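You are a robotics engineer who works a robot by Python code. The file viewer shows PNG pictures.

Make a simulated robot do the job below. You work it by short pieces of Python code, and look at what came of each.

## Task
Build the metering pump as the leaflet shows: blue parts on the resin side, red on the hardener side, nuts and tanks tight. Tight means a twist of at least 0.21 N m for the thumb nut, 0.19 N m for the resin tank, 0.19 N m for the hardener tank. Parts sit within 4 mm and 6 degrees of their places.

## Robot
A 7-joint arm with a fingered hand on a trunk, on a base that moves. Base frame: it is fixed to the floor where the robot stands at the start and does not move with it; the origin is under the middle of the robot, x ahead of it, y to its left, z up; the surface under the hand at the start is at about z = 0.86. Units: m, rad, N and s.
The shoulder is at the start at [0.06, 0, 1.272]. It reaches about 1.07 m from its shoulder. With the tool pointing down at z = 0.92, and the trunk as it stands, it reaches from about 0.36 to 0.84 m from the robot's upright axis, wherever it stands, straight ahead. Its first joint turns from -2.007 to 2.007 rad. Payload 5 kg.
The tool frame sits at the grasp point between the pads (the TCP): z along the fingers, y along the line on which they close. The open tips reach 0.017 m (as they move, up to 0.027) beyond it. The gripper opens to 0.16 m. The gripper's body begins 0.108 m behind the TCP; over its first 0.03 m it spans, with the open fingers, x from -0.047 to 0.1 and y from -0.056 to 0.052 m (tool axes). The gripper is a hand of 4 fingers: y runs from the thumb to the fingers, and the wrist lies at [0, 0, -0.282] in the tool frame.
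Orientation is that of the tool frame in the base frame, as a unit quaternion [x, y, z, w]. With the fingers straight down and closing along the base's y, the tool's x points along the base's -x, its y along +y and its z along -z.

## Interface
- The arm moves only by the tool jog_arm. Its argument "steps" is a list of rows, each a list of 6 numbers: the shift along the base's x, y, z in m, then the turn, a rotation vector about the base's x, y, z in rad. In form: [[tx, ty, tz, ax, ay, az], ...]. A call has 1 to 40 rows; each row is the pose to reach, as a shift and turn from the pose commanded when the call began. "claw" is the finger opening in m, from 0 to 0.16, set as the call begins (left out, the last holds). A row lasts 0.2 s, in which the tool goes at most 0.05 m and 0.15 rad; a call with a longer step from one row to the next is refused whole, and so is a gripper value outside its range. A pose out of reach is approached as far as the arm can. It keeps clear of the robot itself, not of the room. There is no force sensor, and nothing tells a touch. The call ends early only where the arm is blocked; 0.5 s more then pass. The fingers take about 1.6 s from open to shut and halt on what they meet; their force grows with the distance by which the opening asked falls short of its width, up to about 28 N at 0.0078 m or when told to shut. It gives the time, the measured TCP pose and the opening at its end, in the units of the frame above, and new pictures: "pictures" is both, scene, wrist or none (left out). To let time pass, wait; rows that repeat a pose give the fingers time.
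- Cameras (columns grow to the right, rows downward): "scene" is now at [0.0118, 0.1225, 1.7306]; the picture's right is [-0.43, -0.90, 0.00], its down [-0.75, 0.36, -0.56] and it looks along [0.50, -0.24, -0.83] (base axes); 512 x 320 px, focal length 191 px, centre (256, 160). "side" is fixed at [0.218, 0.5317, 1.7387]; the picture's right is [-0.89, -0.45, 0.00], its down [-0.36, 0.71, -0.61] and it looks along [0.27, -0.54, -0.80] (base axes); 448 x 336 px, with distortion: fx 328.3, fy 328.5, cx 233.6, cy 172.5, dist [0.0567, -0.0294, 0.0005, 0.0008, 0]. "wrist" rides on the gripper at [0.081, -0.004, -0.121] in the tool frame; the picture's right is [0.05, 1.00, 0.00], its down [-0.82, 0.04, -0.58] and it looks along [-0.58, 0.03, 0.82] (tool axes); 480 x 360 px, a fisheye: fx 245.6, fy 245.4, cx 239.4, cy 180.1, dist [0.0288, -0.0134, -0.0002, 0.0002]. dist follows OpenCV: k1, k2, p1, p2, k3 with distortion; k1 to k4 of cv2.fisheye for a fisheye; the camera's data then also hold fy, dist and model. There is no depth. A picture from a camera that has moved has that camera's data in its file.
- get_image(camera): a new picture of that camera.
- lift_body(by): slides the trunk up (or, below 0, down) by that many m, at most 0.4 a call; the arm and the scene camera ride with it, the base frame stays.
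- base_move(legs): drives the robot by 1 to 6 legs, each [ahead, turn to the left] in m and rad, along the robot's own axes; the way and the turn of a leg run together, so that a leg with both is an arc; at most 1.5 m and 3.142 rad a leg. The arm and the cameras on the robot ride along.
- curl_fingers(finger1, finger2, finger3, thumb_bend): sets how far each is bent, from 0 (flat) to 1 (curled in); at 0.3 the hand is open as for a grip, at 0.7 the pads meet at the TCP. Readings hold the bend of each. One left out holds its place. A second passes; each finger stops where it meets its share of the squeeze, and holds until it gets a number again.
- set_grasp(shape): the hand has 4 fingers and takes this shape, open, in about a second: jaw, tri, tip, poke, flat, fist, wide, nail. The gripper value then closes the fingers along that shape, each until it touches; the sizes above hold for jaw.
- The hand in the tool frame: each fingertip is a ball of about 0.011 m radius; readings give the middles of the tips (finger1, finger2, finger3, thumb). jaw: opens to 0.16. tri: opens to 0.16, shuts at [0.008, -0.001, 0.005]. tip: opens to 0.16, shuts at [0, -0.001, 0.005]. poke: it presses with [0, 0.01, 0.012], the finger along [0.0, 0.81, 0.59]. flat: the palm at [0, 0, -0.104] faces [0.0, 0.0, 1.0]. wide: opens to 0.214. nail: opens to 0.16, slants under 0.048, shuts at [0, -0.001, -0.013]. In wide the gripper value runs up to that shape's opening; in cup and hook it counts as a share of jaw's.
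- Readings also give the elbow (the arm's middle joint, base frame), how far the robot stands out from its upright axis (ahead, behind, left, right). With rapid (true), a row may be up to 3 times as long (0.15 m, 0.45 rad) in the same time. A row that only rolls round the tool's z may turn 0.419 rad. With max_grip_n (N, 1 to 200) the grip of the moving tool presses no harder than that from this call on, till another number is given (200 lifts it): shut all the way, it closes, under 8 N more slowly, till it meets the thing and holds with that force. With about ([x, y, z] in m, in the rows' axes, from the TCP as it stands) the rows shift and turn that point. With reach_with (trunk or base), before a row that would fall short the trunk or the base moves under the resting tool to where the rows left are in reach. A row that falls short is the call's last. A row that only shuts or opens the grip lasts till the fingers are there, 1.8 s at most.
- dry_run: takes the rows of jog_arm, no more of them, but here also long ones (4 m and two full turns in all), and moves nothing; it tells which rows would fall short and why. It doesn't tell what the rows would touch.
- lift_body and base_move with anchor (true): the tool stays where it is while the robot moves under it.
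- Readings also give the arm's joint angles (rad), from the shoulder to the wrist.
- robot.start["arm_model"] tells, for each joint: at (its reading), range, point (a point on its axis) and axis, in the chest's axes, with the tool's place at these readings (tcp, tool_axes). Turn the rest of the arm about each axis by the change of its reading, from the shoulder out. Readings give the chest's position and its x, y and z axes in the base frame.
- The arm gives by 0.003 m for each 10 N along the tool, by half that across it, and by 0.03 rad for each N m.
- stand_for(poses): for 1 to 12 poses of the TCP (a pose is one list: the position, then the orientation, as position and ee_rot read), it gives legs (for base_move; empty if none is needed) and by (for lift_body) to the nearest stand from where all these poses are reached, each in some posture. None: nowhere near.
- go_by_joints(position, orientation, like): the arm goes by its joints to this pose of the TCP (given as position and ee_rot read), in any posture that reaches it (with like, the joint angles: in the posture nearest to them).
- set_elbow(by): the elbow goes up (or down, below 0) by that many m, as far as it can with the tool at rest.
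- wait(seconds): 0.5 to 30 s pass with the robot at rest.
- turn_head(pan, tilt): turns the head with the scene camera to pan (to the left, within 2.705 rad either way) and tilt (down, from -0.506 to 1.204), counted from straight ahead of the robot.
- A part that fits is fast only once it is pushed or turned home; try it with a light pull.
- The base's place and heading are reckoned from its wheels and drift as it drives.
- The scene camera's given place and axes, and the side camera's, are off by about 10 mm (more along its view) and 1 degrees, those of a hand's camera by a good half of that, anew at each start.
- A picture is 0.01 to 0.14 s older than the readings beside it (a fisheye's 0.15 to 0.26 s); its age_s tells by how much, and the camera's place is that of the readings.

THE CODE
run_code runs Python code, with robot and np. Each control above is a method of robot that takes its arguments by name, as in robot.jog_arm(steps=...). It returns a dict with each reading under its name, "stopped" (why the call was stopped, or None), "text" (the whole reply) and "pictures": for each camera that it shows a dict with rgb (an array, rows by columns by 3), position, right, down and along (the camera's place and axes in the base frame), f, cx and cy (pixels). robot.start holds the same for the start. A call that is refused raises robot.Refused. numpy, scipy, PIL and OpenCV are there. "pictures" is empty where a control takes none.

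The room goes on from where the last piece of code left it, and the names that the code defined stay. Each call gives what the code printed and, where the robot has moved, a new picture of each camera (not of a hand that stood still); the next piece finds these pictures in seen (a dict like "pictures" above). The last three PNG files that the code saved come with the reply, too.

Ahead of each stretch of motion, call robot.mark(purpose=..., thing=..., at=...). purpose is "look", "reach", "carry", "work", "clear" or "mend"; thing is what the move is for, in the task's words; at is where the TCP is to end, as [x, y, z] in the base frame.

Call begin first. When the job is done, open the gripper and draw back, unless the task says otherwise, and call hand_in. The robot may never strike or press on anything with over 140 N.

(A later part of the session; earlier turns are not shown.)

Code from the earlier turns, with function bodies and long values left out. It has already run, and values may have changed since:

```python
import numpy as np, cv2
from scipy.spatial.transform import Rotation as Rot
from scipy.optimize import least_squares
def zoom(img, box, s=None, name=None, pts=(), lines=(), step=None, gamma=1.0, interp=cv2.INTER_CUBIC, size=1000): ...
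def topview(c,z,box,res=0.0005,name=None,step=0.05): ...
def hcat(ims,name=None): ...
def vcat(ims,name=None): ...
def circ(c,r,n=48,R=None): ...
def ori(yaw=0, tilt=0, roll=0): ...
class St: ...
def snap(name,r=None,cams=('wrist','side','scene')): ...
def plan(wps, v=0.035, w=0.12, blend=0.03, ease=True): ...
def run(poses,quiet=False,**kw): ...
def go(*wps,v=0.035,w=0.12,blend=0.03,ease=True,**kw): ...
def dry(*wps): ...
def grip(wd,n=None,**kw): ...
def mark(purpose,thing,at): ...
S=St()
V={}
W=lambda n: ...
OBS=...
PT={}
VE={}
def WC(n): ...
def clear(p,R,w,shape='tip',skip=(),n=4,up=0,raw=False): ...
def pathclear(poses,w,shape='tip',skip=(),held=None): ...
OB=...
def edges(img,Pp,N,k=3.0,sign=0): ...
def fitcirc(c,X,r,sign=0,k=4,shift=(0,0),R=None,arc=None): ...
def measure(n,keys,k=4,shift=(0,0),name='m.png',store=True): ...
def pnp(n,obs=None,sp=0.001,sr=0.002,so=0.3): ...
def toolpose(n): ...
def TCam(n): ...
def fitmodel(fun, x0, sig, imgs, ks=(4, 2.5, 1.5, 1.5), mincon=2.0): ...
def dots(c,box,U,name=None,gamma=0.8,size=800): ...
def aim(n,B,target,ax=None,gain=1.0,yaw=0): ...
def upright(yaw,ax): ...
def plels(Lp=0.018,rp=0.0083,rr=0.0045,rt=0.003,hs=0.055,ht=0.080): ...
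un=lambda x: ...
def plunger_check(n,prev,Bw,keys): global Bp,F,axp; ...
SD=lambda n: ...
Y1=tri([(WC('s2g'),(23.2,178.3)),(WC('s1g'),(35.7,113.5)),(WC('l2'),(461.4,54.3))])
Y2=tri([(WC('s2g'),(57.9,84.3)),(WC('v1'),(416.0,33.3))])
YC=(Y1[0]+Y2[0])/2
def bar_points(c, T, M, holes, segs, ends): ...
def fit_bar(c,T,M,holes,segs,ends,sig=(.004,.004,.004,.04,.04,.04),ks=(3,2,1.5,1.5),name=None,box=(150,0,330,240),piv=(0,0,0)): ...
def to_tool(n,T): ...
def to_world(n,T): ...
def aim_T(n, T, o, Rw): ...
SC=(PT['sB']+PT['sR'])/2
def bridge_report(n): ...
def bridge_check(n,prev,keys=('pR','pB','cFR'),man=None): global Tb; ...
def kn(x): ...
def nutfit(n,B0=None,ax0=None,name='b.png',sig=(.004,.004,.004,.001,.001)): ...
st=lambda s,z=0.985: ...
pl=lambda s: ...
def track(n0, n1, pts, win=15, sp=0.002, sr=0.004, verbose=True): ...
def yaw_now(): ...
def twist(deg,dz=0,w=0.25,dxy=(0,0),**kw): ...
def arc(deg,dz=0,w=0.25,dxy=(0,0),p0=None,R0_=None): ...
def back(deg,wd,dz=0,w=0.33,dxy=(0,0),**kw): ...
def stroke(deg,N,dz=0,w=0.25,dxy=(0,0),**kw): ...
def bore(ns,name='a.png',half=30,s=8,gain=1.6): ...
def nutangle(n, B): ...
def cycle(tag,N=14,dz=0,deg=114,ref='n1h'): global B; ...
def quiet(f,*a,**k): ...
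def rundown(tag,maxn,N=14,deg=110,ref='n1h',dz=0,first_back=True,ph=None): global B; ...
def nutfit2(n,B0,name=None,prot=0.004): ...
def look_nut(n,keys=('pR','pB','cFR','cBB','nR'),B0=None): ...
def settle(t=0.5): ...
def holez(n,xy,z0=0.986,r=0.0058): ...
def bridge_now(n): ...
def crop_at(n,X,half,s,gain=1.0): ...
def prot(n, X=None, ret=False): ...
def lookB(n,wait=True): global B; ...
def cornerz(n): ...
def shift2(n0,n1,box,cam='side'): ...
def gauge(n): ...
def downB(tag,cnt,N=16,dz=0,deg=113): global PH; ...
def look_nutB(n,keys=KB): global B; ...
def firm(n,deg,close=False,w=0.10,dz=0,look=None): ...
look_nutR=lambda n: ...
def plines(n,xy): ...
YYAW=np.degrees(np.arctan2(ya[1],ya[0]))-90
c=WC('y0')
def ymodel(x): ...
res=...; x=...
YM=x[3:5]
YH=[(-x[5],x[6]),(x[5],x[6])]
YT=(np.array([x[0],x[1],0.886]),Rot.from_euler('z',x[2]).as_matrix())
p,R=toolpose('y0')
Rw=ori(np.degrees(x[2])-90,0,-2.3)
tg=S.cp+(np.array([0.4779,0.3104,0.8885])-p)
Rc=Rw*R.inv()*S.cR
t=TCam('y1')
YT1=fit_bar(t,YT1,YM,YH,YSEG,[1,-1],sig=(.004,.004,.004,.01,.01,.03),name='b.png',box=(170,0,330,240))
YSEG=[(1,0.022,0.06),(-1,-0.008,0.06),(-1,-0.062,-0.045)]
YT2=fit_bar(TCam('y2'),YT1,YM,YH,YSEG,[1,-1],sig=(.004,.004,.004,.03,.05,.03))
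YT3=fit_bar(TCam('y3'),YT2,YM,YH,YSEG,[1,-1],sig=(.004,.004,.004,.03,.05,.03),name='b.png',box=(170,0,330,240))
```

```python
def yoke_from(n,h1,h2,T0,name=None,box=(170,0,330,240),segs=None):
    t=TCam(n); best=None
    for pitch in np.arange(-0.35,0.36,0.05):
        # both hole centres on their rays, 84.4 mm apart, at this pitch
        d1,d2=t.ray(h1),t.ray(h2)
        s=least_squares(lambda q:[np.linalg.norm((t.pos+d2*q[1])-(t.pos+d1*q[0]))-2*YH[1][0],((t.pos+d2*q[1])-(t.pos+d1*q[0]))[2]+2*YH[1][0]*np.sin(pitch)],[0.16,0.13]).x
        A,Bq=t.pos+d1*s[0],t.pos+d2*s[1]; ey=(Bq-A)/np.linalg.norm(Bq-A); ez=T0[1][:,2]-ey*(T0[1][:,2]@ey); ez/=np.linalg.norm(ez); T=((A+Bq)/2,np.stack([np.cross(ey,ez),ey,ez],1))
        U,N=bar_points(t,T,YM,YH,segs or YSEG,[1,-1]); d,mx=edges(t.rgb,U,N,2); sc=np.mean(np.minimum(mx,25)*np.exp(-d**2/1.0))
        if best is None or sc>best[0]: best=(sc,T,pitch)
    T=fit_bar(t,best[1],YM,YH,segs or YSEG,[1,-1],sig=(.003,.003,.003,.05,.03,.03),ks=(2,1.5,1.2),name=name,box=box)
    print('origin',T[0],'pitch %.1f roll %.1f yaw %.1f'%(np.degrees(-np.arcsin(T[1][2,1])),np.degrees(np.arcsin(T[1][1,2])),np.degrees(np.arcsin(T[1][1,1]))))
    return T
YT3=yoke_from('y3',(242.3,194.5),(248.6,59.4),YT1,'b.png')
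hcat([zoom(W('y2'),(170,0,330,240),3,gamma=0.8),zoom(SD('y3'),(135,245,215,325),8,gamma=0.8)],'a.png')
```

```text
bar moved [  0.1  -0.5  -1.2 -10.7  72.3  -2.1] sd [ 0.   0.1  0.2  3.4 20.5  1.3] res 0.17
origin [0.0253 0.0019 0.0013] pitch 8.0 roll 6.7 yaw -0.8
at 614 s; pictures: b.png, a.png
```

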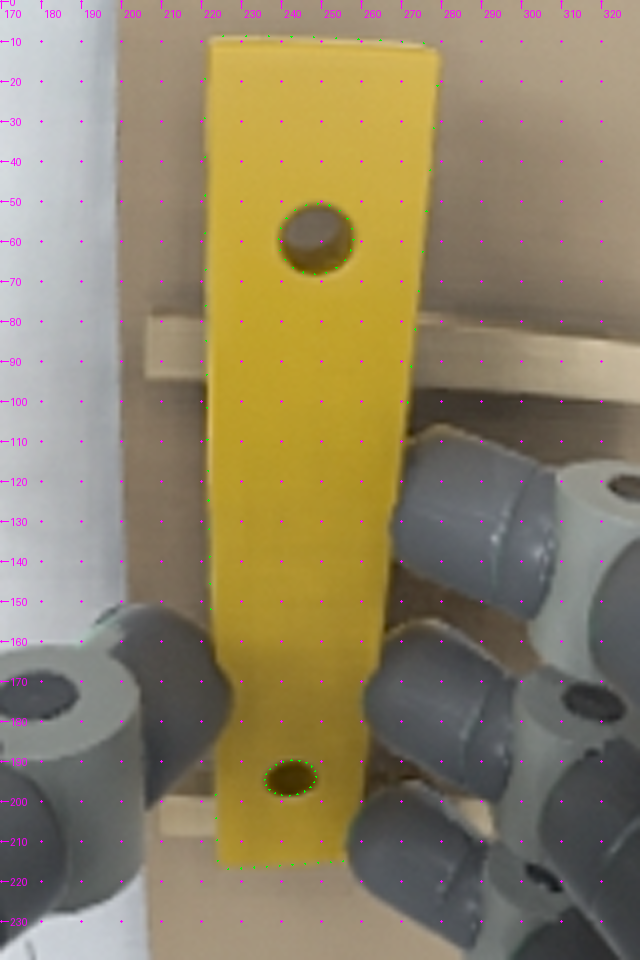

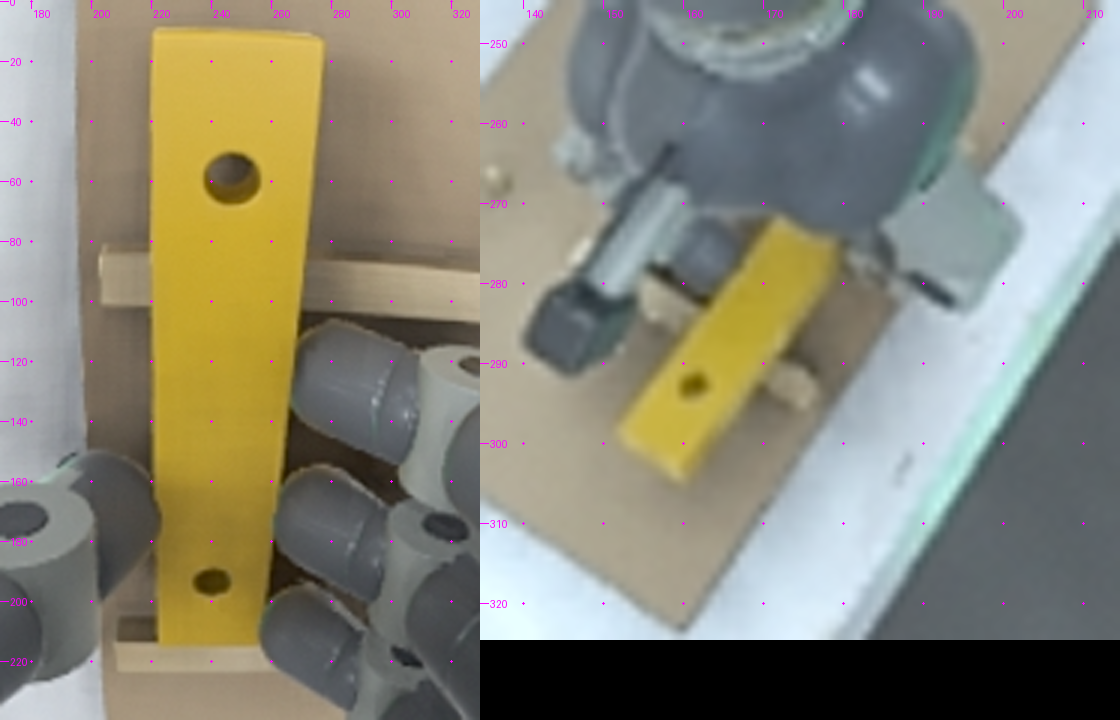

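```python
import inspect
snap('y4')
print(S.p, S.cp, S.r.keys())
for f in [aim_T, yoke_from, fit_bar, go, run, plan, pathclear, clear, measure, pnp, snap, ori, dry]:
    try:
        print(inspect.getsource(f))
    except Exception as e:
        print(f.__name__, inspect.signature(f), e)
print(YT3, YM, YH, YSEG)
print(OB)
```

```text
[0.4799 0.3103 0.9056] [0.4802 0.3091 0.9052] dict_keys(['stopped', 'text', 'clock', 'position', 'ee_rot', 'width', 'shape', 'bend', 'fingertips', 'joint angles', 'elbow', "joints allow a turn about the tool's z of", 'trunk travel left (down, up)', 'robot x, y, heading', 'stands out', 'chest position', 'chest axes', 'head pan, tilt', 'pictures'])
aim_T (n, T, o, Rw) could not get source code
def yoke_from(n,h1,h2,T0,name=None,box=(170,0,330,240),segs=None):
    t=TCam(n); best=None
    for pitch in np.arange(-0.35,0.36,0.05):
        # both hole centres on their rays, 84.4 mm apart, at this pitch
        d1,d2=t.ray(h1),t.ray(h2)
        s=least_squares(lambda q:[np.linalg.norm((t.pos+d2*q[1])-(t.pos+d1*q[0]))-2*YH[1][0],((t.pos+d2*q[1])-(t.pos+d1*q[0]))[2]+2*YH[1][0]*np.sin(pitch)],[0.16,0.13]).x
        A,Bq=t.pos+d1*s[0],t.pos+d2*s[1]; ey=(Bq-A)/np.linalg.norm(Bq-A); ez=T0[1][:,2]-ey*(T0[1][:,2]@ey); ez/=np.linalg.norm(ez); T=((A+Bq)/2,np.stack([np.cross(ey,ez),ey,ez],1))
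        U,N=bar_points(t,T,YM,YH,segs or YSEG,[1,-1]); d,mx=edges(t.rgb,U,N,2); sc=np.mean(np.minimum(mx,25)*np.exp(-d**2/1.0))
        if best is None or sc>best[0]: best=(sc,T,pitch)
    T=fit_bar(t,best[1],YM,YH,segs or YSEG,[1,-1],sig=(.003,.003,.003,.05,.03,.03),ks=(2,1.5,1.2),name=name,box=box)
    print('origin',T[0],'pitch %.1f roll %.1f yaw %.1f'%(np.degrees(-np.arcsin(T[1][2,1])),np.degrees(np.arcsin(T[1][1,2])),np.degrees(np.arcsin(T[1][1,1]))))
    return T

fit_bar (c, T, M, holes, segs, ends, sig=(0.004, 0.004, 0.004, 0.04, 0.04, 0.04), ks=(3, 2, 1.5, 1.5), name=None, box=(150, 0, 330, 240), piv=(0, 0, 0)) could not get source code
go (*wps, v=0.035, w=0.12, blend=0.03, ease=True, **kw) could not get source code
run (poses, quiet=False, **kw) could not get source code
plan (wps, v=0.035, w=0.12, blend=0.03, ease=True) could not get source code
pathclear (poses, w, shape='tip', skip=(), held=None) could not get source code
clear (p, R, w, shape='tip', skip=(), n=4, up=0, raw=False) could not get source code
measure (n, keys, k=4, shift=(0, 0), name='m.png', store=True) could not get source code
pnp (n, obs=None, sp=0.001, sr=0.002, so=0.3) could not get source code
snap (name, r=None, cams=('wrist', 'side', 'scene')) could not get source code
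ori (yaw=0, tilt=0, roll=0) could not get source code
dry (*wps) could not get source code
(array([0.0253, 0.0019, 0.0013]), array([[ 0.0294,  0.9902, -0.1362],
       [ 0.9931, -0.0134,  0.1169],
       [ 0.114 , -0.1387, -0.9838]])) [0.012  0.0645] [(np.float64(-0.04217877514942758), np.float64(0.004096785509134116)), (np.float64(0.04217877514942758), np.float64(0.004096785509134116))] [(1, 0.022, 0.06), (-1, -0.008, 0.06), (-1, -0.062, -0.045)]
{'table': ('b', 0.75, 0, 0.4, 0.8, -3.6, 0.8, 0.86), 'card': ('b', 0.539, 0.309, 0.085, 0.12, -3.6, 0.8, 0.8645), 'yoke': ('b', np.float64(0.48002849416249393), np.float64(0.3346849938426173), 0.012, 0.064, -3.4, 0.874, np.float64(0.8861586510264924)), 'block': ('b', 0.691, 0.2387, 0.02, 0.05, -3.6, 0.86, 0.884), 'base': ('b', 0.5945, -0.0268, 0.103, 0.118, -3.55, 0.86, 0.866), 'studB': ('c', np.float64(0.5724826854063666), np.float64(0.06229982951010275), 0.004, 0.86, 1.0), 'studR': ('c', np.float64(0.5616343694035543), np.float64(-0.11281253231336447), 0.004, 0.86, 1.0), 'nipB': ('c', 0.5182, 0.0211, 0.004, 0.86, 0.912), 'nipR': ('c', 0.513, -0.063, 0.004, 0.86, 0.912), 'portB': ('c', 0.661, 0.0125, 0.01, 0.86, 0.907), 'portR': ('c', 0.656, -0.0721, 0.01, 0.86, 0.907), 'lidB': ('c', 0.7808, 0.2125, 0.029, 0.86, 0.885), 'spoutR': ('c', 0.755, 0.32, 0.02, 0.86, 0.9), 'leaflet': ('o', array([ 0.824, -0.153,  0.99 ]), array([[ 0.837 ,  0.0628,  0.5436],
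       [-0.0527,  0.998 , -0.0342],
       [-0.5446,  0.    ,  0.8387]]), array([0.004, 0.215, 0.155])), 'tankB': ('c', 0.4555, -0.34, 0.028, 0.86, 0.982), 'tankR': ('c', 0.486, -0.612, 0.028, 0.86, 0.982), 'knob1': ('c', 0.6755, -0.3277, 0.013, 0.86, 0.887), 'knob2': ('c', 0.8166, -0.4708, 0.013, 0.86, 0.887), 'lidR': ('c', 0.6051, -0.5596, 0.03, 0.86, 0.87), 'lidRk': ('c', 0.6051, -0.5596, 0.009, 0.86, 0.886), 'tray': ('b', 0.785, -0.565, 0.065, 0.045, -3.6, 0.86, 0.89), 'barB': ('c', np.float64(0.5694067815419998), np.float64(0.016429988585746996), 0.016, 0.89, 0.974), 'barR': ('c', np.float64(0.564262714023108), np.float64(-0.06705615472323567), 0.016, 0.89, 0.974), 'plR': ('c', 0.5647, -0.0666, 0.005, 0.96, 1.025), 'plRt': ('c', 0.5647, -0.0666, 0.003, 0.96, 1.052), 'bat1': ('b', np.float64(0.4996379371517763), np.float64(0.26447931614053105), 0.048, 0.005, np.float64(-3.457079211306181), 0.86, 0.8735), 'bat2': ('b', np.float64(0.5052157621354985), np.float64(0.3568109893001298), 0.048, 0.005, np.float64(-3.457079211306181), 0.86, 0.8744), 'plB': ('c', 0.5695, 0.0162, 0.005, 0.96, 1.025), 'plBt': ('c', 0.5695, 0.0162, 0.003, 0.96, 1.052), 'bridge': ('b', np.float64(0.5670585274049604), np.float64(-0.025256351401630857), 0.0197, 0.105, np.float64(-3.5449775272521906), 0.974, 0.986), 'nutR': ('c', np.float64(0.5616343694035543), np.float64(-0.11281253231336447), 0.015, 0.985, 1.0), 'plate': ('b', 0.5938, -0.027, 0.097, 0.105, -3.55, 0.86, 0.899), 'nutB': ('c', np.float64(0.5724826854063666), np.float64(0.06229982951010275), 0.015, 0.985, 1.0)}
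at 614 s; pictures: none, as the robot has not moved
```

```python
import os
print(os.getcwd(), os.listdir('.')[:80])
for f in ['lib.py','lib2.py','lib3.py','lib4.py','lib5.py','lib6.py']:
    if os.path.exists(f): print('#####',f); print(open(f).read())
from PIL import Image
Image.fromarray(V['y4']['wrist']['rgb']).resize((960,720),Image.LANCZOS).save('a_w.png')
Image.fromarray(V['y4']['side']['rgb']).resize((896,672),Image.LANCZOS).save('a_s.png')
Image.fromarray(V['y4']['scene']['rgb']).resize((1024,640),Image.LANCZOS).save('a_c.png')
```

```text
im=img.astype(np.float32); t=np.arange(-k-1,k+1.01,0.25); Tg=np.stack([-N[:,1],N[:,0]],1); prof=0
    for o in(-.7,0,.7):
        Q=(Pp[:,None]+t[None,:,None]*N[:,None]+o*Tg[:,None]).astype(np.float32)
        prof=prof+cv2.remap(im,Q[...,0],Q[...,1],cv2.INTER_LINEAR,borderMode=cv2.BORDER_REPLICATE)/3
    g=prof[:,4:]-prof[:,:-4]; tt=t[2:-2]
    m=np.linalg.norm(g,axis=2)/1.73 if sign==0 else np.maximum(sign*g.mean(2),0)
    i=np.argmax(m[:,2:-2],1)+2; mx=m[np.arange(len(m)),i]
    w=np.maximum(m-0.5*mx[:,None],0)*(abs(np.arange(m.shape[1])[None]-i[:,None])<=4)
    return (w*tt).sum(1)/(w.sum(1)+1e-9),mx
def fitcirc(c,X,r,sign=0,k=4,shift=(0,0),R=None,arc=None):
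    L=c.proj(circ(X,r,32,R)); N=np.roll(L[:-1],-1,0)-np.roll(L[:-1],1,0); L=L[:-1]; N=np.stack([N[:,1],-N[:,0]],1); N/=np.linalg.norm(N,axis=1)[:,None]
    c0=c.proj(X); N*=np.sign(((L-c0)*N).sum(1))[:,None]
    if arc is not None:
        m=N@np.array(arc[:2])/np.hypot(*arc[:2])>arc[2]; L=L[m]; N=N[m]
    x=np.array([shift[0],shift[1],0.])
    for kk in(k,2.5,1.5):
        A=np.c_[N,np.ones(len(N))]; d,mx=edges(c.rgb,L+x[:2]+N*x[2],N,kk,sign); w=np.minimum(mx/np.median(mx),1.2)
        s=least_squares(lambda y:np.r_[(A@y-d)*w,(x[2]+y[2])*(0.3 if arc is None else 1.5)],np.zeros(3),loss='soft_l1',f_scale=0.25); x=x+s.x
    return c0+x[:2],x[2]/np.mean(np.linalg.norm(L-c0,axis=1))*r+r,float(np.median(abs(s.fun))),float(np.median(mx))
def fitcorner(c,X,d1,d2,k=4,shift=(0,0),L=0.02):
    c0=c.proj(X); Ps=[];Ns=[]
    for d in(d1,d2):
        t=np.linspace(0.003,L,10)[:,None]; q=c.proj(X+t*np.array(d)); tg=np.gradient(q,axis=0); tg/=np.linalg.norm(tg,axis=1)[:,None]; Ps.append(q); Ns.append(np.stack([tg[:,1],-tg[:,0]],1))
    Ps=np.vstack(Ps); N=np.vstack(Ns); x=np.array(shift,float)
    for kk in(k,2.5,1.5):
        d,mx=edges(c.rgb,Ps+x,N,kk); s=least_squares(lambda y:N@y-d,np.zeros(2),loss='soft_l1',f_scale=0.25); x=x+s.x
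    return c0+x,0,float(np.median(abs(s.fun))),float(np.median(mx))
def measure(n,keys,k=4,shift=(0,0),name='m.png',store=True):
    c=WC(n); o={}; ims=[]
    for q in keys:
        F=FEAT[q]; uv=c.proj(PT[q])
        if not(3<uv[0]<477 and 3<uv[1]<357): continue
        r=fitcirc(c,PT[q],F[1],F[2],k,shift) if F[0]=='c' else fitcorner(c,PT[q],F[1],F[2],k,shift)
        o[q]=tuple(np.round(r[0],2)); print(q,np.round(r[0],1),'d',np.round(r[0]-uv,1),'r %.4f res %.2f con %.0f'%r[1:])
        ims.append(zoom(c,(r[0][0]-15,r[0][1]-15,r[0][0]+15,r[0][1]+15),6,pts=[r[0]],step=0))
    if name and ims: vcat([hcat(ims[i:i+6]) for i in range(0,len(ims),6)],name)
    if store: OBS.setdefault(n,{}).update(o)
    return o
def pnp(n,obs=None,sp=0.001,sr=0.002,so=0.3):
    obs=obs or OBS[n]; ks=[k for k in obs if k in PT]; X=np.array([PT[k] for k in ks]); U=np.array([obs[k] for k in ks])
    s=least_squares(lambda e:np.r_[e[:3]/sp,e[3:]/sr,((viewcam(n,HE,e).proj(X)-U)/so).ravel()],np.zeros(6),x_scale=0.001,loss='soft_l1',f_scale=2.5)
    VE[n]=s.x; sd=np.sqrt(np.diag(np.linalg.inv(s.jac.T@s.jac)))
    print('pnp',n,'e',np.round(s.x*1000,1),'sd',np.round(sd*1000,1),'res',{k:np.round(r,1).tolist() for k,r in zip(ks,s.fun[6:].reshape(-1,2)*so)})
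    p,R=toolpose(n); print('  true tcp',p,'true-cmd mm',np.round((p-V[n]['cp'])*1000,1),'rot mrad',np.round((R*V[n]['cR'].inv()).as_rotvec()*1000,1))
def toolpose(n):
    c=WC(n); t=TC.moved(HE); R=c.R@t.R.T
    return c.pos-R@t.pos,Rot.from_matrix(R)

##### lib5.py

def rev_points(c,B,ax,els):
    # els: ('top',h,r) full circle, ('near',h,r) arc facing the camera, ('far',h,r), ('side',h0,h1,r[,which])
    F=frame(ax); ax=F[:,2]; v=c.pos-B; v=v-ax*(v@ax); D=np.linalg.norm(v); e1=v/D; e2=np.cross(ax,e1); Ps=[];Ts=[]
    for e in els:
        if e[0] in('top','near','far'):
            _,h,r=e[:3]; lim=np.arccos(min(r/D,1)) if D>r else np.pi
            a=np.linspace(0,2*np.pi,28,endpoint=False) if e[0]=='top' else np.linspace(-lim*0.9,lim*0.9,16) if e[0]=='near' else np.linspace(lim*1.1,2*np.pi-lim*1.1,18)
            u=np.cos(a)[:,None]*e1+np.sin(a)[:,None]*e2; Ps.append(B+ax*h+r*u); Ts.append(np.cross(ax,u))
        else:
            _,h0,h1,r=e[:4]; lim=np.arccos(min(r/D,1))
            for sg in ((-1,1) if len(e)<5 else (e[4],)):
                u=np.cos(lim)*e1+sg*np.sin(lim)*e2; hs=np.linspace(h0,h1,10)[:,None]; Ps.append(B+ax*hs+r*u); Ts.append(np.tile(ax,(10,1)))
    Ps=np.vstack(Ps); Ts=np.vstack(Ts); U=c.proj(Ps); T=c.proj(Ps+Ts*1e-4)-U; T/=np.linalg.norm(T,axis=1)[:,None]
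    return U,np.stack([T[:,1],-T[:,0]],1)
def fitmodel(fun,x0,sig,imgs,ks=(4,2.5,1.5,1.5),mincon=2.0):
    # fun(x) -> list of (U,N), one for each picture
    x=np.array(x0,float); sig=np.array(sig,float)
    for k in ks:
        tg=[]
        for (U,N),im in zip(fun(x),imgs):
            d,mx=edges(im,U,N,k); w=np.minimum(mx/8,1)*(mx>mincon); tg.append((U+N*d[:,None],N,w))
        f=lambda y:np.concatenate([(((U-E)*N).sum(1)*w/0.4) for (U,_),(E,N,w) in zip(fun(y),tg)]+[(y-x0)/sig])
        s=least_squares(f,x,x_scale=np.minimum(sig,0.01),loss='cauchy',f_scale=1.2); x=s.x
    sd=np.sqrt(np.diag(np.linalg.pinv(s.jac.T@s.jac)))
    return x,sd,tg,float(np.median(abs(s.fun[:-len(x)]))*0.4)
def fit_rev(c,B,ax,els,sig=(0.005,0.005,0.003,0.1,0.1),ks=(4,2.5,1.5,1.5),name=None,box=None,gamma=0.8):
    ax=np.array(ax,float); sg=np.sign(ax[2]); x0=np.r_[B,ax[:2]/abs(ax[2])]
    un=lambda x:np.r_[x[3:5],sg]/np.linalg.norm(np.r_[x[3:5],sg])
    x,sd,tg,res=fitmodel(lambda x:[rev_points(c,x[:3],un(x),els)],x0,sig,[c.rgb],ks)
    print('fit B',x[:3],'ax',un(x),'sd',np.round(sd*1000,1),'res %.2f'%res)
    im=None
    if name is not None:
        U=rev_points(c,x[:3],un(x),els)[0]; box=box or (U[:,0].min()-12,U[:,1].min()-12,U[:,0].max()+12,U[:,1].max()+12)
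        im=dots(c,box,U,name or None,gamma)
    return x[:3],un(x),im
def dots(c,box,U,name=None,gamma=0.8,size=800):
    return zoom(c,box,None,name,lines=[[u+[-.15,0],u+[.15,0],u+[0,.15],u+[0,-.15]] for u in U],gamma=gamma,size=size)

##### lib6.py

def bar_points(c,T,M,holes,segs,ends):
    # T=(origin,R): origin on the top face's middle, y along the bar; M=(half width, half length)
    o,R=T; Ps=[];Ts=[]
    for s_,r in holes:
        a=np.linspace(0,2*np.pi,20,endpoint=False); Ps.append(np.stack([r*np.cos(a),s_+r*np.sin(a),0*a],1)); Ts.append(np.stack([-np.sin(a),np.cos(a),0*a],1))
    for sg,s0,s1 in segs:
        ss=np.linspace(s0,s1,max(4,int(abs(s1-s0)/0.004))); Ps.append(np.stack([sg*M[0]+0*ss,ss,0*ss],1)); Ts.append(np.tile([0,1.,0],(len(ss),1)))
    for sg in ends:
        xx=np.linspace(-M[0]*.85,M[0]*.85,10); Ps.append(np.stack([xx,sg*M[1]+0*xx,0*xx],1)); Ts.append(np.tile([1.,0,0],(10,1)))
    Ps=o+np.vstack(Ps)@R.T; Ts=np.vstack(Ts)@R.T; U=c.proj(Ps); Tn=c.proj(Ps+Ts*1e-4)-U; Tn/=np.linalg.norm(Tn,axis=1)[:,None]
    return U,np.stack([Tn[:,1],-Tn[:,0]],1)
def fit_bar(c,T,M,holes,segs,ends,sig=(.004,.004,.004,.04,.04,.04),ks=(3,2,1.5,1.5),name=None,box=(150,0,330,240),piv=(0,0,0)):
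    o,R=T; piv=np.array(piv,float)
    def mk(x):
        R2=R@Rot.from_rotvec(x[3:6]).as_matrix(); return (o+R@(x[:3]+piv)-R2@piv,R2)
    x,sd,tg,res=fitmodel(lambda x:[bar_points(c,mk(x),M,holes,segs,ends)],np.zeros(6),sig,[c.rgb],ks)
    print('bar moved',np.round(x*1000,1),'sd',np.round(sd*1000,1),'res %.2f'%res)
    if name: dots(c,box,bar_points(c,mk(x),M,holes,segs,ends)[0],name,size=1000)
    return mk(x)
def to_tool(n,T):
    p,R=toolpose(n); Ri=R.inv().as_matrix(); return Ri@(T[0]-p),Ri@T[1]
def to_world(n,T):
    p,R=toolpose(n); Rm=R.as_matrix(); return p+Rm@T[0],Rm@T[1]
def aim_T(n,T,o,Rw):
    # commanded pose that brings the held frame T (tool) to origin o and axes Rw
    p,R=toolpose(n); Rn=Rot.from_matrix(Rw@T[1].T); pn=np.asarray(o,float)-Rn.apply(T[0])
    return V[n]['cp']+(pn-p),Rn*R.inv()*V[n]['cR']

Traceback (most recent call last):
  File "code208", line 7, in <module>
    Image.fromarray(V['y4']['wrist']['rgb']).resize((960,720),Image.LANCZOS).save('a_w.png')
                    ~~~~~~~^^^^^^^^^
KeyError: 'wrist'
at 614 s; pictures: none, as the robot has not moved
```

```python
P=V['y4']['pics']
Image.fromarray(P['wrist']['rgb']).resize((960,720),Image.LANCZOS).save('a_w.png')
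Image.fromarray(P['side']['rgb']).resize((1120,840),Image.LANCZOS).save('a_s.png')
Image.fromarray(P['scene']['rgb']).resize((1280,800),Image.LANCZOS).save('a_c.png')
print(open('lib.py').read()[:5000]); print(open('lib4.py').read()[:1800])
print(list(V.keys()))
```

```text
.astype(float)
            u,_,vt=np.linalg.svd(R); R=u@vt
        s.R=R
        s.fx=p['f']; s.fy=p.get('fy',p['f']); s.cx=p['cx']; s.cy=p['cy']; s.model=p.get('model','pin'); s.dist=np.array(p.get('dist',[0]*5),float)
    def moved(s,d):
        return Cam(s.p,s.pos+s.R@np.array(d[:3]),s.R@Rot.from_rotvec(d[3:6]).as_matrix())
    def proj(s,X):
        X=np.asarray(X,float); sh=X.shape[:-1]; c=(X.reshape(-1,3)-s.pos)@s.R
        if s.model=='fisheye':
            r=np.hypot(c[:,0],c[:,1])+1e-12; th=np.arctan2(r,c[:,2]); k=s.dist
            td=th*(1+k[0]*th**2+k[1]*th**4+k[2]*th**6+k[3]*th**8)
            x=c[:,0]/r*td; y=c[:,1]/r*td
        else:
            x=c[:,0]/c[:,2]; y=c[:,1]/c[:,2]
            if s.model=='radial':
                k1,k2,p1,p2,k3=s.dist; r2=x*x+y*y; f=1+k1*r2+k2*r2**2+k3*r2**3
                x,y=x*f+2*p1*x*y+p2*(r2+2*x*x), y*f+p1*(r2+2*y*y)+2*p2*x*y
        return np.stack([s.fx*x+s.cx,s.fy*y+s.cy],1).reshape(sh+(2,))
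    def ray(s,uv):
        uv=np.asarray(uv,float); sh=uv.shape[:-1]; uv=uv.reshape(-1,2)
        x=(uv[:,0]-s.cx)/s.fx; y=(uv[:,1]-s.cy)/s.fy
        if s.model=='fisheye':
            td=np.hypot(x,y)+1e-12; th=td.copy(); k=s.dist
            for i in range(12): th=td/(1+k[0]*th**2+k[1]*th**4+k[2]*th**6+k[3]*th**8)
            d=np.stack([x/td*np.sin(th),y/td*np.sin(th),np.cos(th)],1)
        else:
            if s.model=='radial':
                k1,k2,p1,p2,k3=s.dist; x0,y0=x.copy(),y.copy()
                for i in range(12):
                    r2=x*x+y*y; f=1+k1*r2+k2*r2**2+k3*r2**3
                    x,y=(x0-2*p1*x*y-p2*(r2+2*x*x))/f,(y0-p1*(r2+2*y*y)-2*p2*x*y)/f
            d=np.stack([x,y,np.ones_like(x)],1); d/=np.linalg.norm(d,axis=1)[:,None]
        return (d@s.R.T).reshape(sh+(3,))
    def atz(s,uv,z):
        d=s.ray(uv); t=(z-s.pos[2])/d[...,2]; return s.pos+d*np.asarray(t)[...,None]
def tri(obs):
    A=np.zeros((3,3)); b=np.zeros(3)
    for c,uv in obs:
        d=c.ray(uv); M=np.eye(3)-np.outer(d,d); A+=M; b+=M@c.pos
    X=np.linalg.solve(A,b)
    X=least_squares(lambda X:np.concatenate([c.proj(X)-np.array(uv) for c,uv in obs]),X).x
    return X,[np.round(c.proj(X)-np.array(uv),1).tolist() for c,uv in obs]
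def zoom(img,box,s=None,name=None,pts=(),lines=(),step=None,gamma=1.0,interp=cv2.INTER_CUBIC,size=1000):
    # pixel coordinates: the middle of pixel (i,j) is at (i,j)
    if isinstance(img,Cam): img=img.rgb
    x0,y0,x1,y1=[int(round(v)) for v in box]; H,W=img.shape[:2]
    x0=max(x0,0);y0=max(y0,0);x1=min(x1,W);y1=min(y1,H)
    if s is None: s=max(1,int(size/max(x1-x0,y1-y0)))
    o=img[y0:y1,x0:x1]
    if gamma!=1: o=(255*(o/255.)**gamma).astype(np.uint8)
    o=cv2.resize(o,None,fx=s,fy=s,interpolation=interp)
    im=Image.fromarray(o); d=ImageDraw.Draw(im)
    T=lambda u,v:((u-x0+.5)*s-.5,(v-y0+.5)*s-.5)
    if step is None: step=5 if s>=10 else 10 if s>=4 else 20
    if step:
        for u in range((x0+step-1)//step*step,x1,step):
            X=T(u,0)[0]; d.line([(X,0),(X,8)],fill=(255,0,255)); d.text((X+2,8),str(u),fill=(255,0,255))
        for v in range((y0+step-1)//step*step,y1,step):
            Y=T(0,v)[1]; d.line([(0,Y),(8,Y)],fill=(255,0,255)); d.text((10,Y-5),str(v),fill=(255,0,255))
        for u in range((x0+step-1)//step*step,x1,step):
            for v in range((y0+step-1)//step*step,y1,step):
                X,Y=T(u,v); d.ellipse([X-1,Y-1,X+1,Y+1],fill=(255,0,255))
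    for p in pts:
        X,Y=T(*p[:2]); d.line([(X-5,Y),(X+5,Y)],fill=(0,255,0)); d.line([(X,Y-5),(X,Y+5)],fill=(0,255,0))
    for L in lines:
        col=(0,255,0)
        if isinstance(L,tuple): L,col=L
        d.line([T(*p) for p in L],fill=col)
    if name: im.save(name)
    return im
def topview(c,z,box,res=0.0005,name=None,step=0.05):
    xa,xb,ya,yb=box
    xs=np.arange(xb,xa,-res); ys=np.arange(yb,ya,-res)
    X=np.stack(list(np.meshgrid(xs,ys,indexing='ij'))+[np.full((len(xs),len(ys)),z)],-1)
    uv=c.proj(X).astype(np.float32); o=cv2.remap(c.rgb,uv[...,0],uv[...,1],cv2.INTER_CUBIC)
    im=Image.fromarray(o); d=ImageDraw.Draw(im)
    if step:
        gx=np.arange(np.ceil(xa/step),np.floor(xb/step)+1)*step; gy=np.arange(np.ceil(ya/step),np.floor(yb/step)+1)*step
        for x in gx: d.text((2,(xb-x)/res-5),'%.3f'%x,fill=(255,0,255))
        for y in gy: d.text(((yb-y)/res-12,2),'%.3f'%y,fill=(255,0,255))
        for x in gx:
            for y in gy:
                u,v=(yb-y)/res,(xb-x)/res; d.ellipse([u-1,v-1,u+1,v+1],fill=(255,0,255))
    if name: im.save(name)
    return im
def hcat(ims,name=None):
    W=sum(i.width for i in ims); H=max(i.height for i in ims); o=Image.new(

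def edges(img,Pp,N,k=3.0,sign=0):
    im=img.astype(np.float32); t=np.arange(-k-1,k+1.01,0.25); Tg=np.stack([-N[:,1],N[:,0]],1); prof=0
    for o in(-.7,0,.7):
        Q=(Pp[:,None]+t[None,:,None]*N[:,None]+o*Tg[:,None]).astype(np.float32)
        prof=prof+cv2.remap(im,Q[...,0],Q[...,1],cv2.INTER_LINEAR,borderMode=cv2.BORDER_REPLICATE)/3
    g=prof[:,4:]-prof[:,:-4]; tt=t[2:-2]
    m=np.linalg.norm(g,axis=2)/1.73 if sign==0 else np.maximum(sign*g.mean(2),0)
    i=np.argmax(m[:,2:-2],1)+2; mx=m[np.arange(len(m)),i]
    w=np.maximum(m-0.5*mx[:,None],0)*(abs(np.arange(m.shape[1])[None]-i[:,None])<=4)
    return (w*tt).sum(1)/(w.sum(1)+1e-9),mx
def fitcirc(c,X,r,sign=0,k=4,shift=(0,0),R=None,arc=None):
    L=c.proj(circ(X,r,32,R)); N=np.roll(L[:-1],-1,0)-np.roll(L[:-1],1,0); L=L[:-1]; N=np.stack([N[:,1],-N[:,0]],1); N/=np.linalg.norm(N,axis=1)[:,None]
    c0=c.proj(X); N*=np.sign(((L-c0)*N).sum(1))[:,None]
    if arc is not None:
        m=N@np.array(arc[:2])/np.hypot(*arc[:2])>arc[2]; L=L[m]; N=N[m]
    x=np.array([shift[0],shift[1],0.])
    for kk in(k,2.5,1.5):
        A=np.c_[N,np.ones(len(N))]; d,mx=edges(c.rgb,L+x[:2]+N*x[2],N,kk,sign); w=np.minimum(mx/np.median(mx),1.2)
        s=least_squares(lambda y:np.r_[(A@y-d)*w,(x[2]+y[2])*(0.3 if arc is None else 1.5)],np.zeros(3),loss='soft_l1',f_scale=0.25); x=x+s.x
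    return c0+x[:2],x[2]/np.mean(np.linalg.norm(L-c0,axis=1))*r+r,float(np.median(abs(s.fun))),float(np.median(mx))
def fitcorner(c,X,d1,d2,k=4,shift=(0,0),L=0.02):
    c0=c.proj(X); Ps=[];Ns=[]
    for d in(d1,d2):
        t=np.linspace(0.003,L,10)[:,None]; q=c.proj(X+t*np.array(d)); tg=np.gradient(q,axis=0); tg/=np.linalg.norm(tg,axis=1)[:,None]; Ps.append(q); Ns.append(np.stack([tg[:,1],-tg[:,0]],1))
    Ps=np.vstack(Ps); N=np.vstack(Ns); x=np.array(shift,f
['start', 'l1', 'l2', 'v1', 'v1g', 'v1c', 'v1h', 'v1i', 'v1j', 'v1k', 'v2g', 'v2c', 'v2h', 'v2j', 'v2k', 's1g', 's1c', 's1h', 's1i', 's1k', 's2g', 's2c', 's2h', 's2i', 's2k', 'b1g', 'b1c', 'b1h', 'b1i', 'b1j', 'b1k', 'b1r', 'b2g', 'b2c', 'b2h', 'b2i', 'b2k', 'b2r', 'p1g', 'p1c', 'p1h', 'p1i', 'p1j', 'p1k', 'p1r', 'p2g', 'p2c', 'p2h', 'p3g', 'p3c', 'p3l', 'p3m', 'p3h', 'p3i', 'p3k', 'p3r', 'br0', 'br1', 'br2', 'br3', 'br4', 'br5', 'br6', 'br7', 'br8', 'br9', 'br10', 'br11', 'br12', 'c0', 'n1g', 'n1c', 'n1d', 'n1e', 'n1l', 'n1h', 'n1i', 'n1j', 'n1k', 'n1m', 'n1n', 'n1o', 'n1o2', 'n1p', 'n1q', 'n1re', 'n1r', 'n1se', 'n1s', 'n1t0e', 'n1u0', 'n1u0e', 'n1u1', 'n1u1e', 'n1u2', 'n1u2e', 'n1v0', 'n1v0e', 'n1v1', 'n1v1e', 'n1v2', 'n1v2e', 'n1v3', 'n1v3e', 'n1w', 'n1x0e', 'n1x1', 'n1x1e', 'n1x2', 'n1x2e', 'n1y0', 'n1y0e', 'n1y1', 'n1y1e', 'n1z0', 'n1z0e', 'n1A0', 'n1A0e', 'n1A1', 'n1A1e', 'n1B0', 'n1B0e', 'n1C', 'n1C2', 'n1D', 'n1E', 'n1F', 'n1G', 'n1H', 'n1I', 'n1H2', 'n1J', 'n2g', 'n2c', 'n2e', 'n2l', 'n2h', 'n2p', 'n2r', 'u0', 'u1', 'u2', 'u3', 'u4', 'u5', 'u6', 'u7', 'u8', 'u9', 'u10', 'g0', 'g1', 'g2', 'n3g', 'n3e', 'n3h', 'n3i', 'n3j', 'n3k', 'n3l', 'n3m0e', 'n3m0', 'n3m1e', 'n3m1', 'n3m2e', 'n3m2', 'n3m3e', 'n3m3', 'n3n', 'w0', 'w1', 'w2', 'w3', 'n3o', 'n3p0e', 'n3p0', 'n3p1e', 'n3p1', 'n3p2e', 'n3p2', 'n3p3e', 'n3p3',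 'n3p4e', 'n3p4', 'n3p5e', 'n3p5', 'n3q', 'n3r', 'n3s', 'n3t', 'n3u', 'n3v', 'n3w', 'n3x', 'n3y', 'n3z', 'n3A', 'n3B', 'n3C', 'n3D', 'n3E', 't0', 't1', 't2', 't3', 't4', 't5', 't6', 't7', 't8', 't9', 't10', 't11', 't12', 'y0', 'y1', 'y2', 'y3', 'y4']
at 614 s; pictures: a_w.png, a_s.png, a_c.png
```

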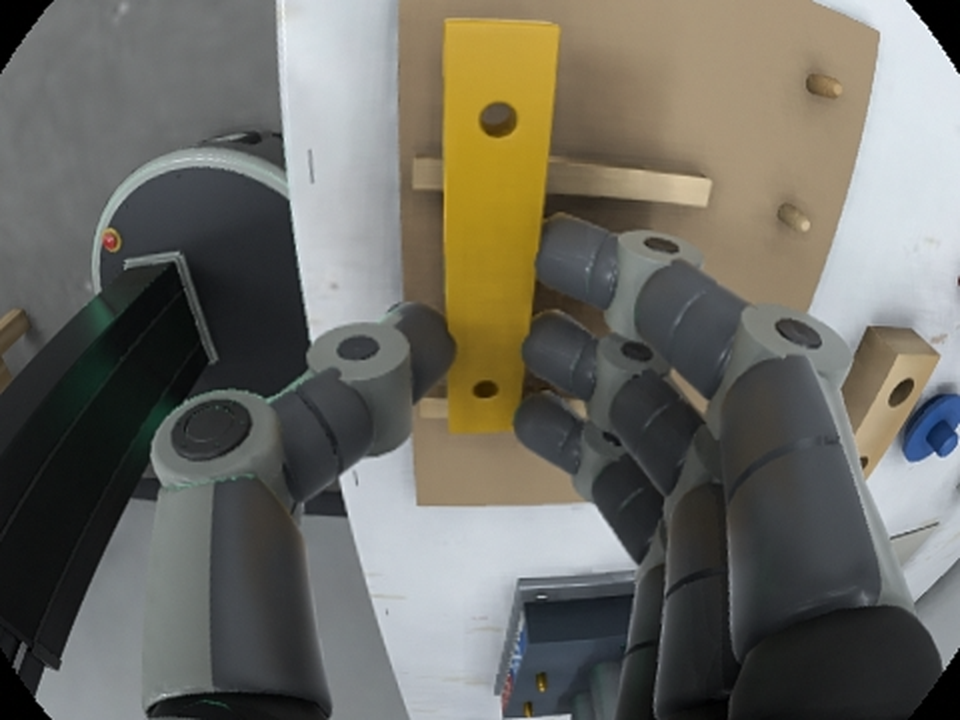

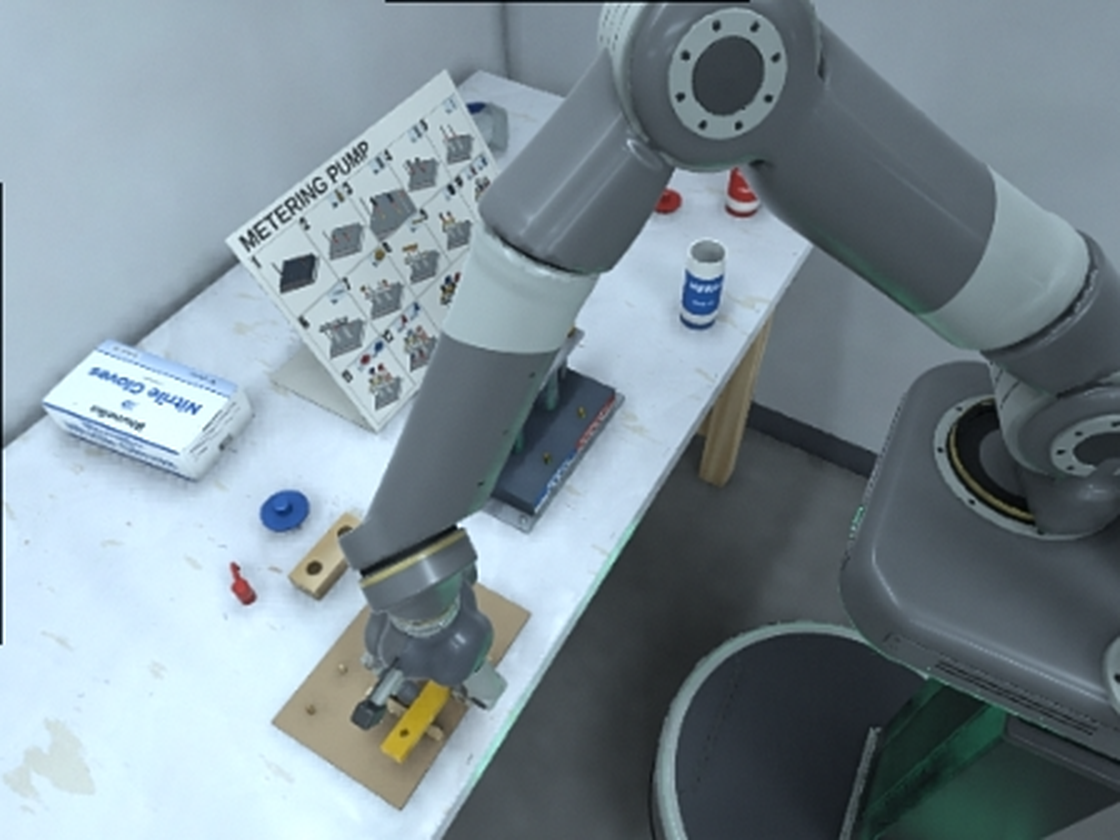

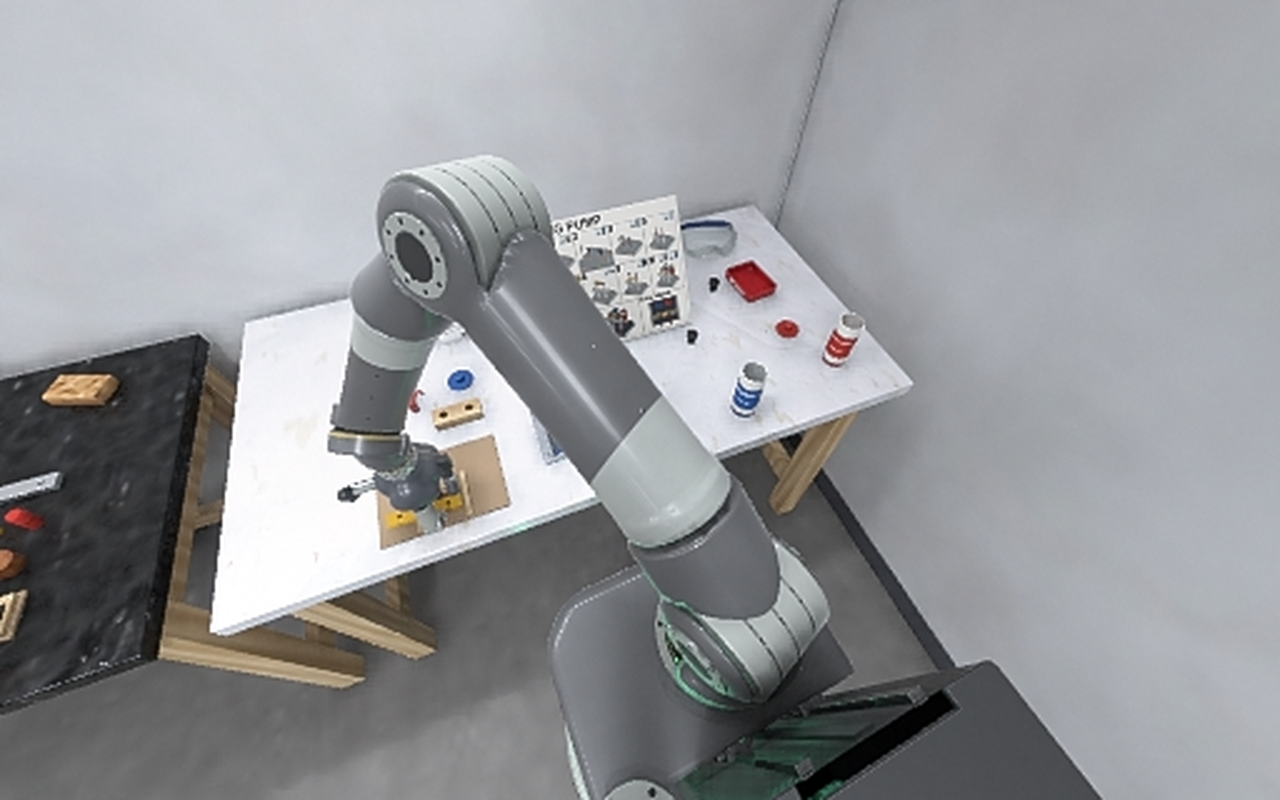

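```python
print(YT3)
yw=np.radians(-3.45)
RY=Rot.from_euler('z',yw).as_matrix()
mid=(np.array([0.5695,0.0162])+np.array([0.5647,-0.0666]))/2
T=YT3
ph,Rh=aim_T('y3',T,[mid[0],mid[1],1.078],RY)
print(ph,Rh.as_matrix(), (Rh*ori(-93.4,0,0).inv()).as_rotvec()*57.3)
OB.pop('yoke',None)
held=np.array([np.r_[T[0]+T[1]@np.array([x,y,z]),0.002] for x in(-.012,.012) for y in np.linspace(-.064,.064,9) for z in(0,-.012)])
wps=[(S.cp+[0.005,-0.005,0.06],None),(np.array([0.53,0.17,1.085]),Rh),(ph+[0,0.02,0.008],Rh),(ph,Rh)]
poses=plan(wps,v=0.04,w=0.1,blend=0.04)
print(pathclear(poses,0.02,'jaw',skip=('bat','card','table'),held=held))
dry((ph,Rh))
```

```text
(array([0.0253, 0.0019, 0.0013]), array([[ 0.0294,  0.9902, -0.1362],
       [ 0.9931, -0.0134,  0.1169],
       [ 0.114 , -0.1387, -0.9838]]))
[ 0.5655 -0.0513  1.0812] [[ 0.0882  0.9901  0.1092]
 [ 0.9868 -0.072  -0.145 ]
 [-0.1357  0.1205 -0.9834]] [-8.284  -6.3796 -1.2298]
plBt/held@13 13 plRt/held@13 14 plB/held@13 38 plR/held@13 38 nutR/held@13 63 of 14 rows
every row is in reach
fingertips at the last pose, as now bent (base frame): [[0.588, -0.023, 1.073], [0.586, -0.053, 1.076], [0.584, -0.083, 1.081], [0.544, -0.05, 1.074]]
at 614 s; pictures: scene, wrist, side
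```

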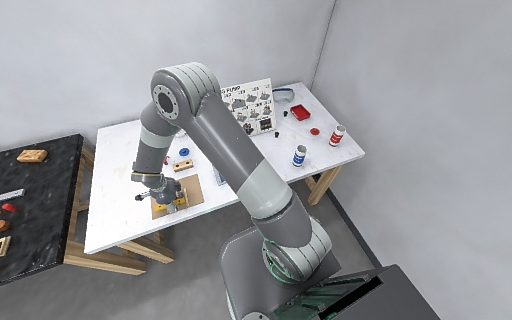

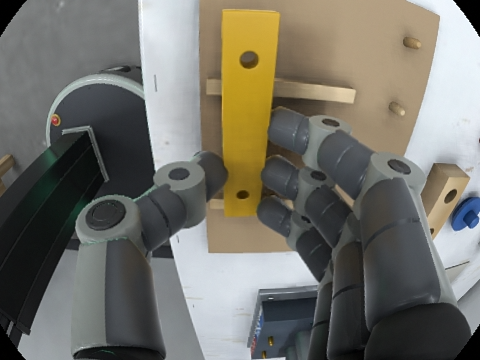

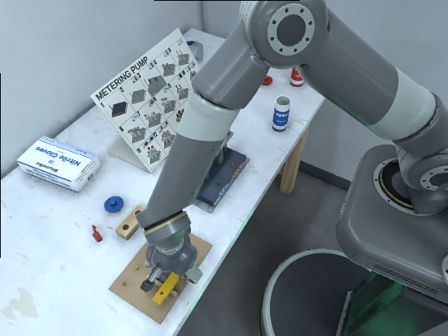

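```python
t=TCam('y4'); o,R=YT3
L=[]
for s_ in(YH[0][0],YH[1][0]):
    for h in(0,-0.012):
        L.append((t.proj(circ(o+R@np.array([0,s_,h]),0.0041,32,R)),(0,255,0) if h==0 else (255,0,0)))
a=zoom(t,(230,42,268,80),12,lines=L,step=5); b=zoom(t,(230,42,268,80),12,step=5,gamma=0.7)
c=zoom(t,(224,176,262,214),12,lines=L,step=5); d=zoom(t,(224,176,262,214),12,step=5,gamma=0.7)
vcat([hcat([a,b]),hcat([c,d])],'a.png')
sd=SD('y4'); ow,Rw=to_world('y4',YT3)
E=[sd.proj(np.array([ow+Rw@np.array([x,y,z]) for x,y in[(-.012,-.0645),(.012,-.0645),(.012,.0645),(-.012,.0645),(-.012,-.0645)]])) for z in(0,-.012)]
hcat([zoom(sd,(140,262,190,312),10,lines=E),zoom(sd,(140,262,190,312),10)],'b.png')
```

```text
Traceback (most recent call last):
  File "code212", line 11, in <module>
    E=[sd.proj(np.array([ow+Rw@np.array([x,y,z]) for x,y in[(-.012,-.0645),(.012,-.0645),(.012,.0645),(-.012,.0645),(-.012,-.0645)]])) for z in(0,-.012)]
       ^^^^^^^
AttributeError: 'numpy.ndarray' object has no attribute 'proj'. Did you mean: 'prod'?
at 614 s; pictures: a.png
```

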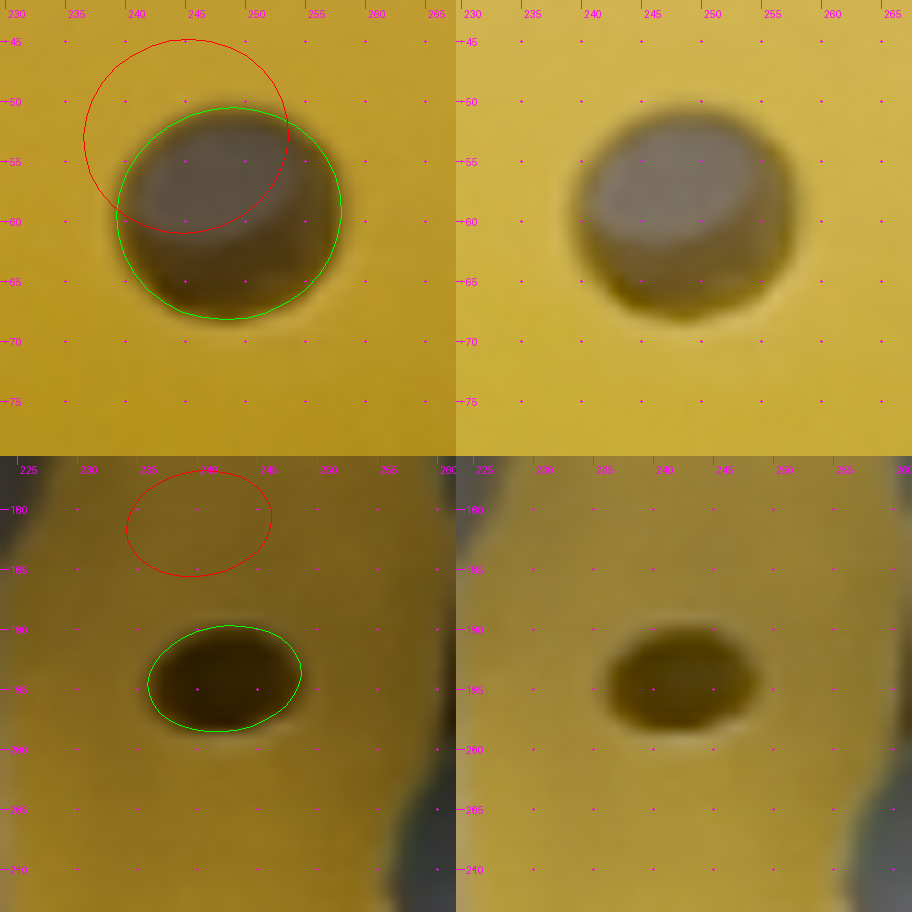

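```python
print(type(SD('y4')), np.shape(SD('y4')))
Rh2=Rot.from_euler('y',0.8,degrees=True)*Rh
mark('carry','yoke',ph+[0,0,-0.04])
wps=[(S.cp+[0.005,-0.005,0.06],None),(np.array([0.53,0.17,1.085]),Rh2),(ph+[0,0.02,0.008],Rh2),(ph,Rh2)]
go(*wps,v=0.035,w=0.1,blend=0.04)
settle(); snap('y5')
Image.fromarray(V['y5']['pics']['wrist']['rgb']).resize((960,720),Image.LANCZOS).save('a_w.png')
```

```text
<class 'numpy.ndarray'> (336, 448, 3)
t=617.4 stop None p [ 0.5638 -0.051   1.0807] err mm [-1.7  0.3 -0.5] rot err mrad [ 3.1 -0.8 -3.8] w 0.0188 bend [0.65, 0.65, 0.65, 0.66]
   tips [[0.0294, 0.0201, 0.0065], [0.0001, 0.021, 0.0067], [-0.0304, 0.0213, 0.0057], [0.0003, -0.0213, 0.0041]] J [0.372, 0.405, 0.407, 2.009, -0.684, 0.831, 0.215] chest [-0.0004, 0.0005, 1.2724]
at 618 s; pictures: scene, wrist, side, a_w.png
```

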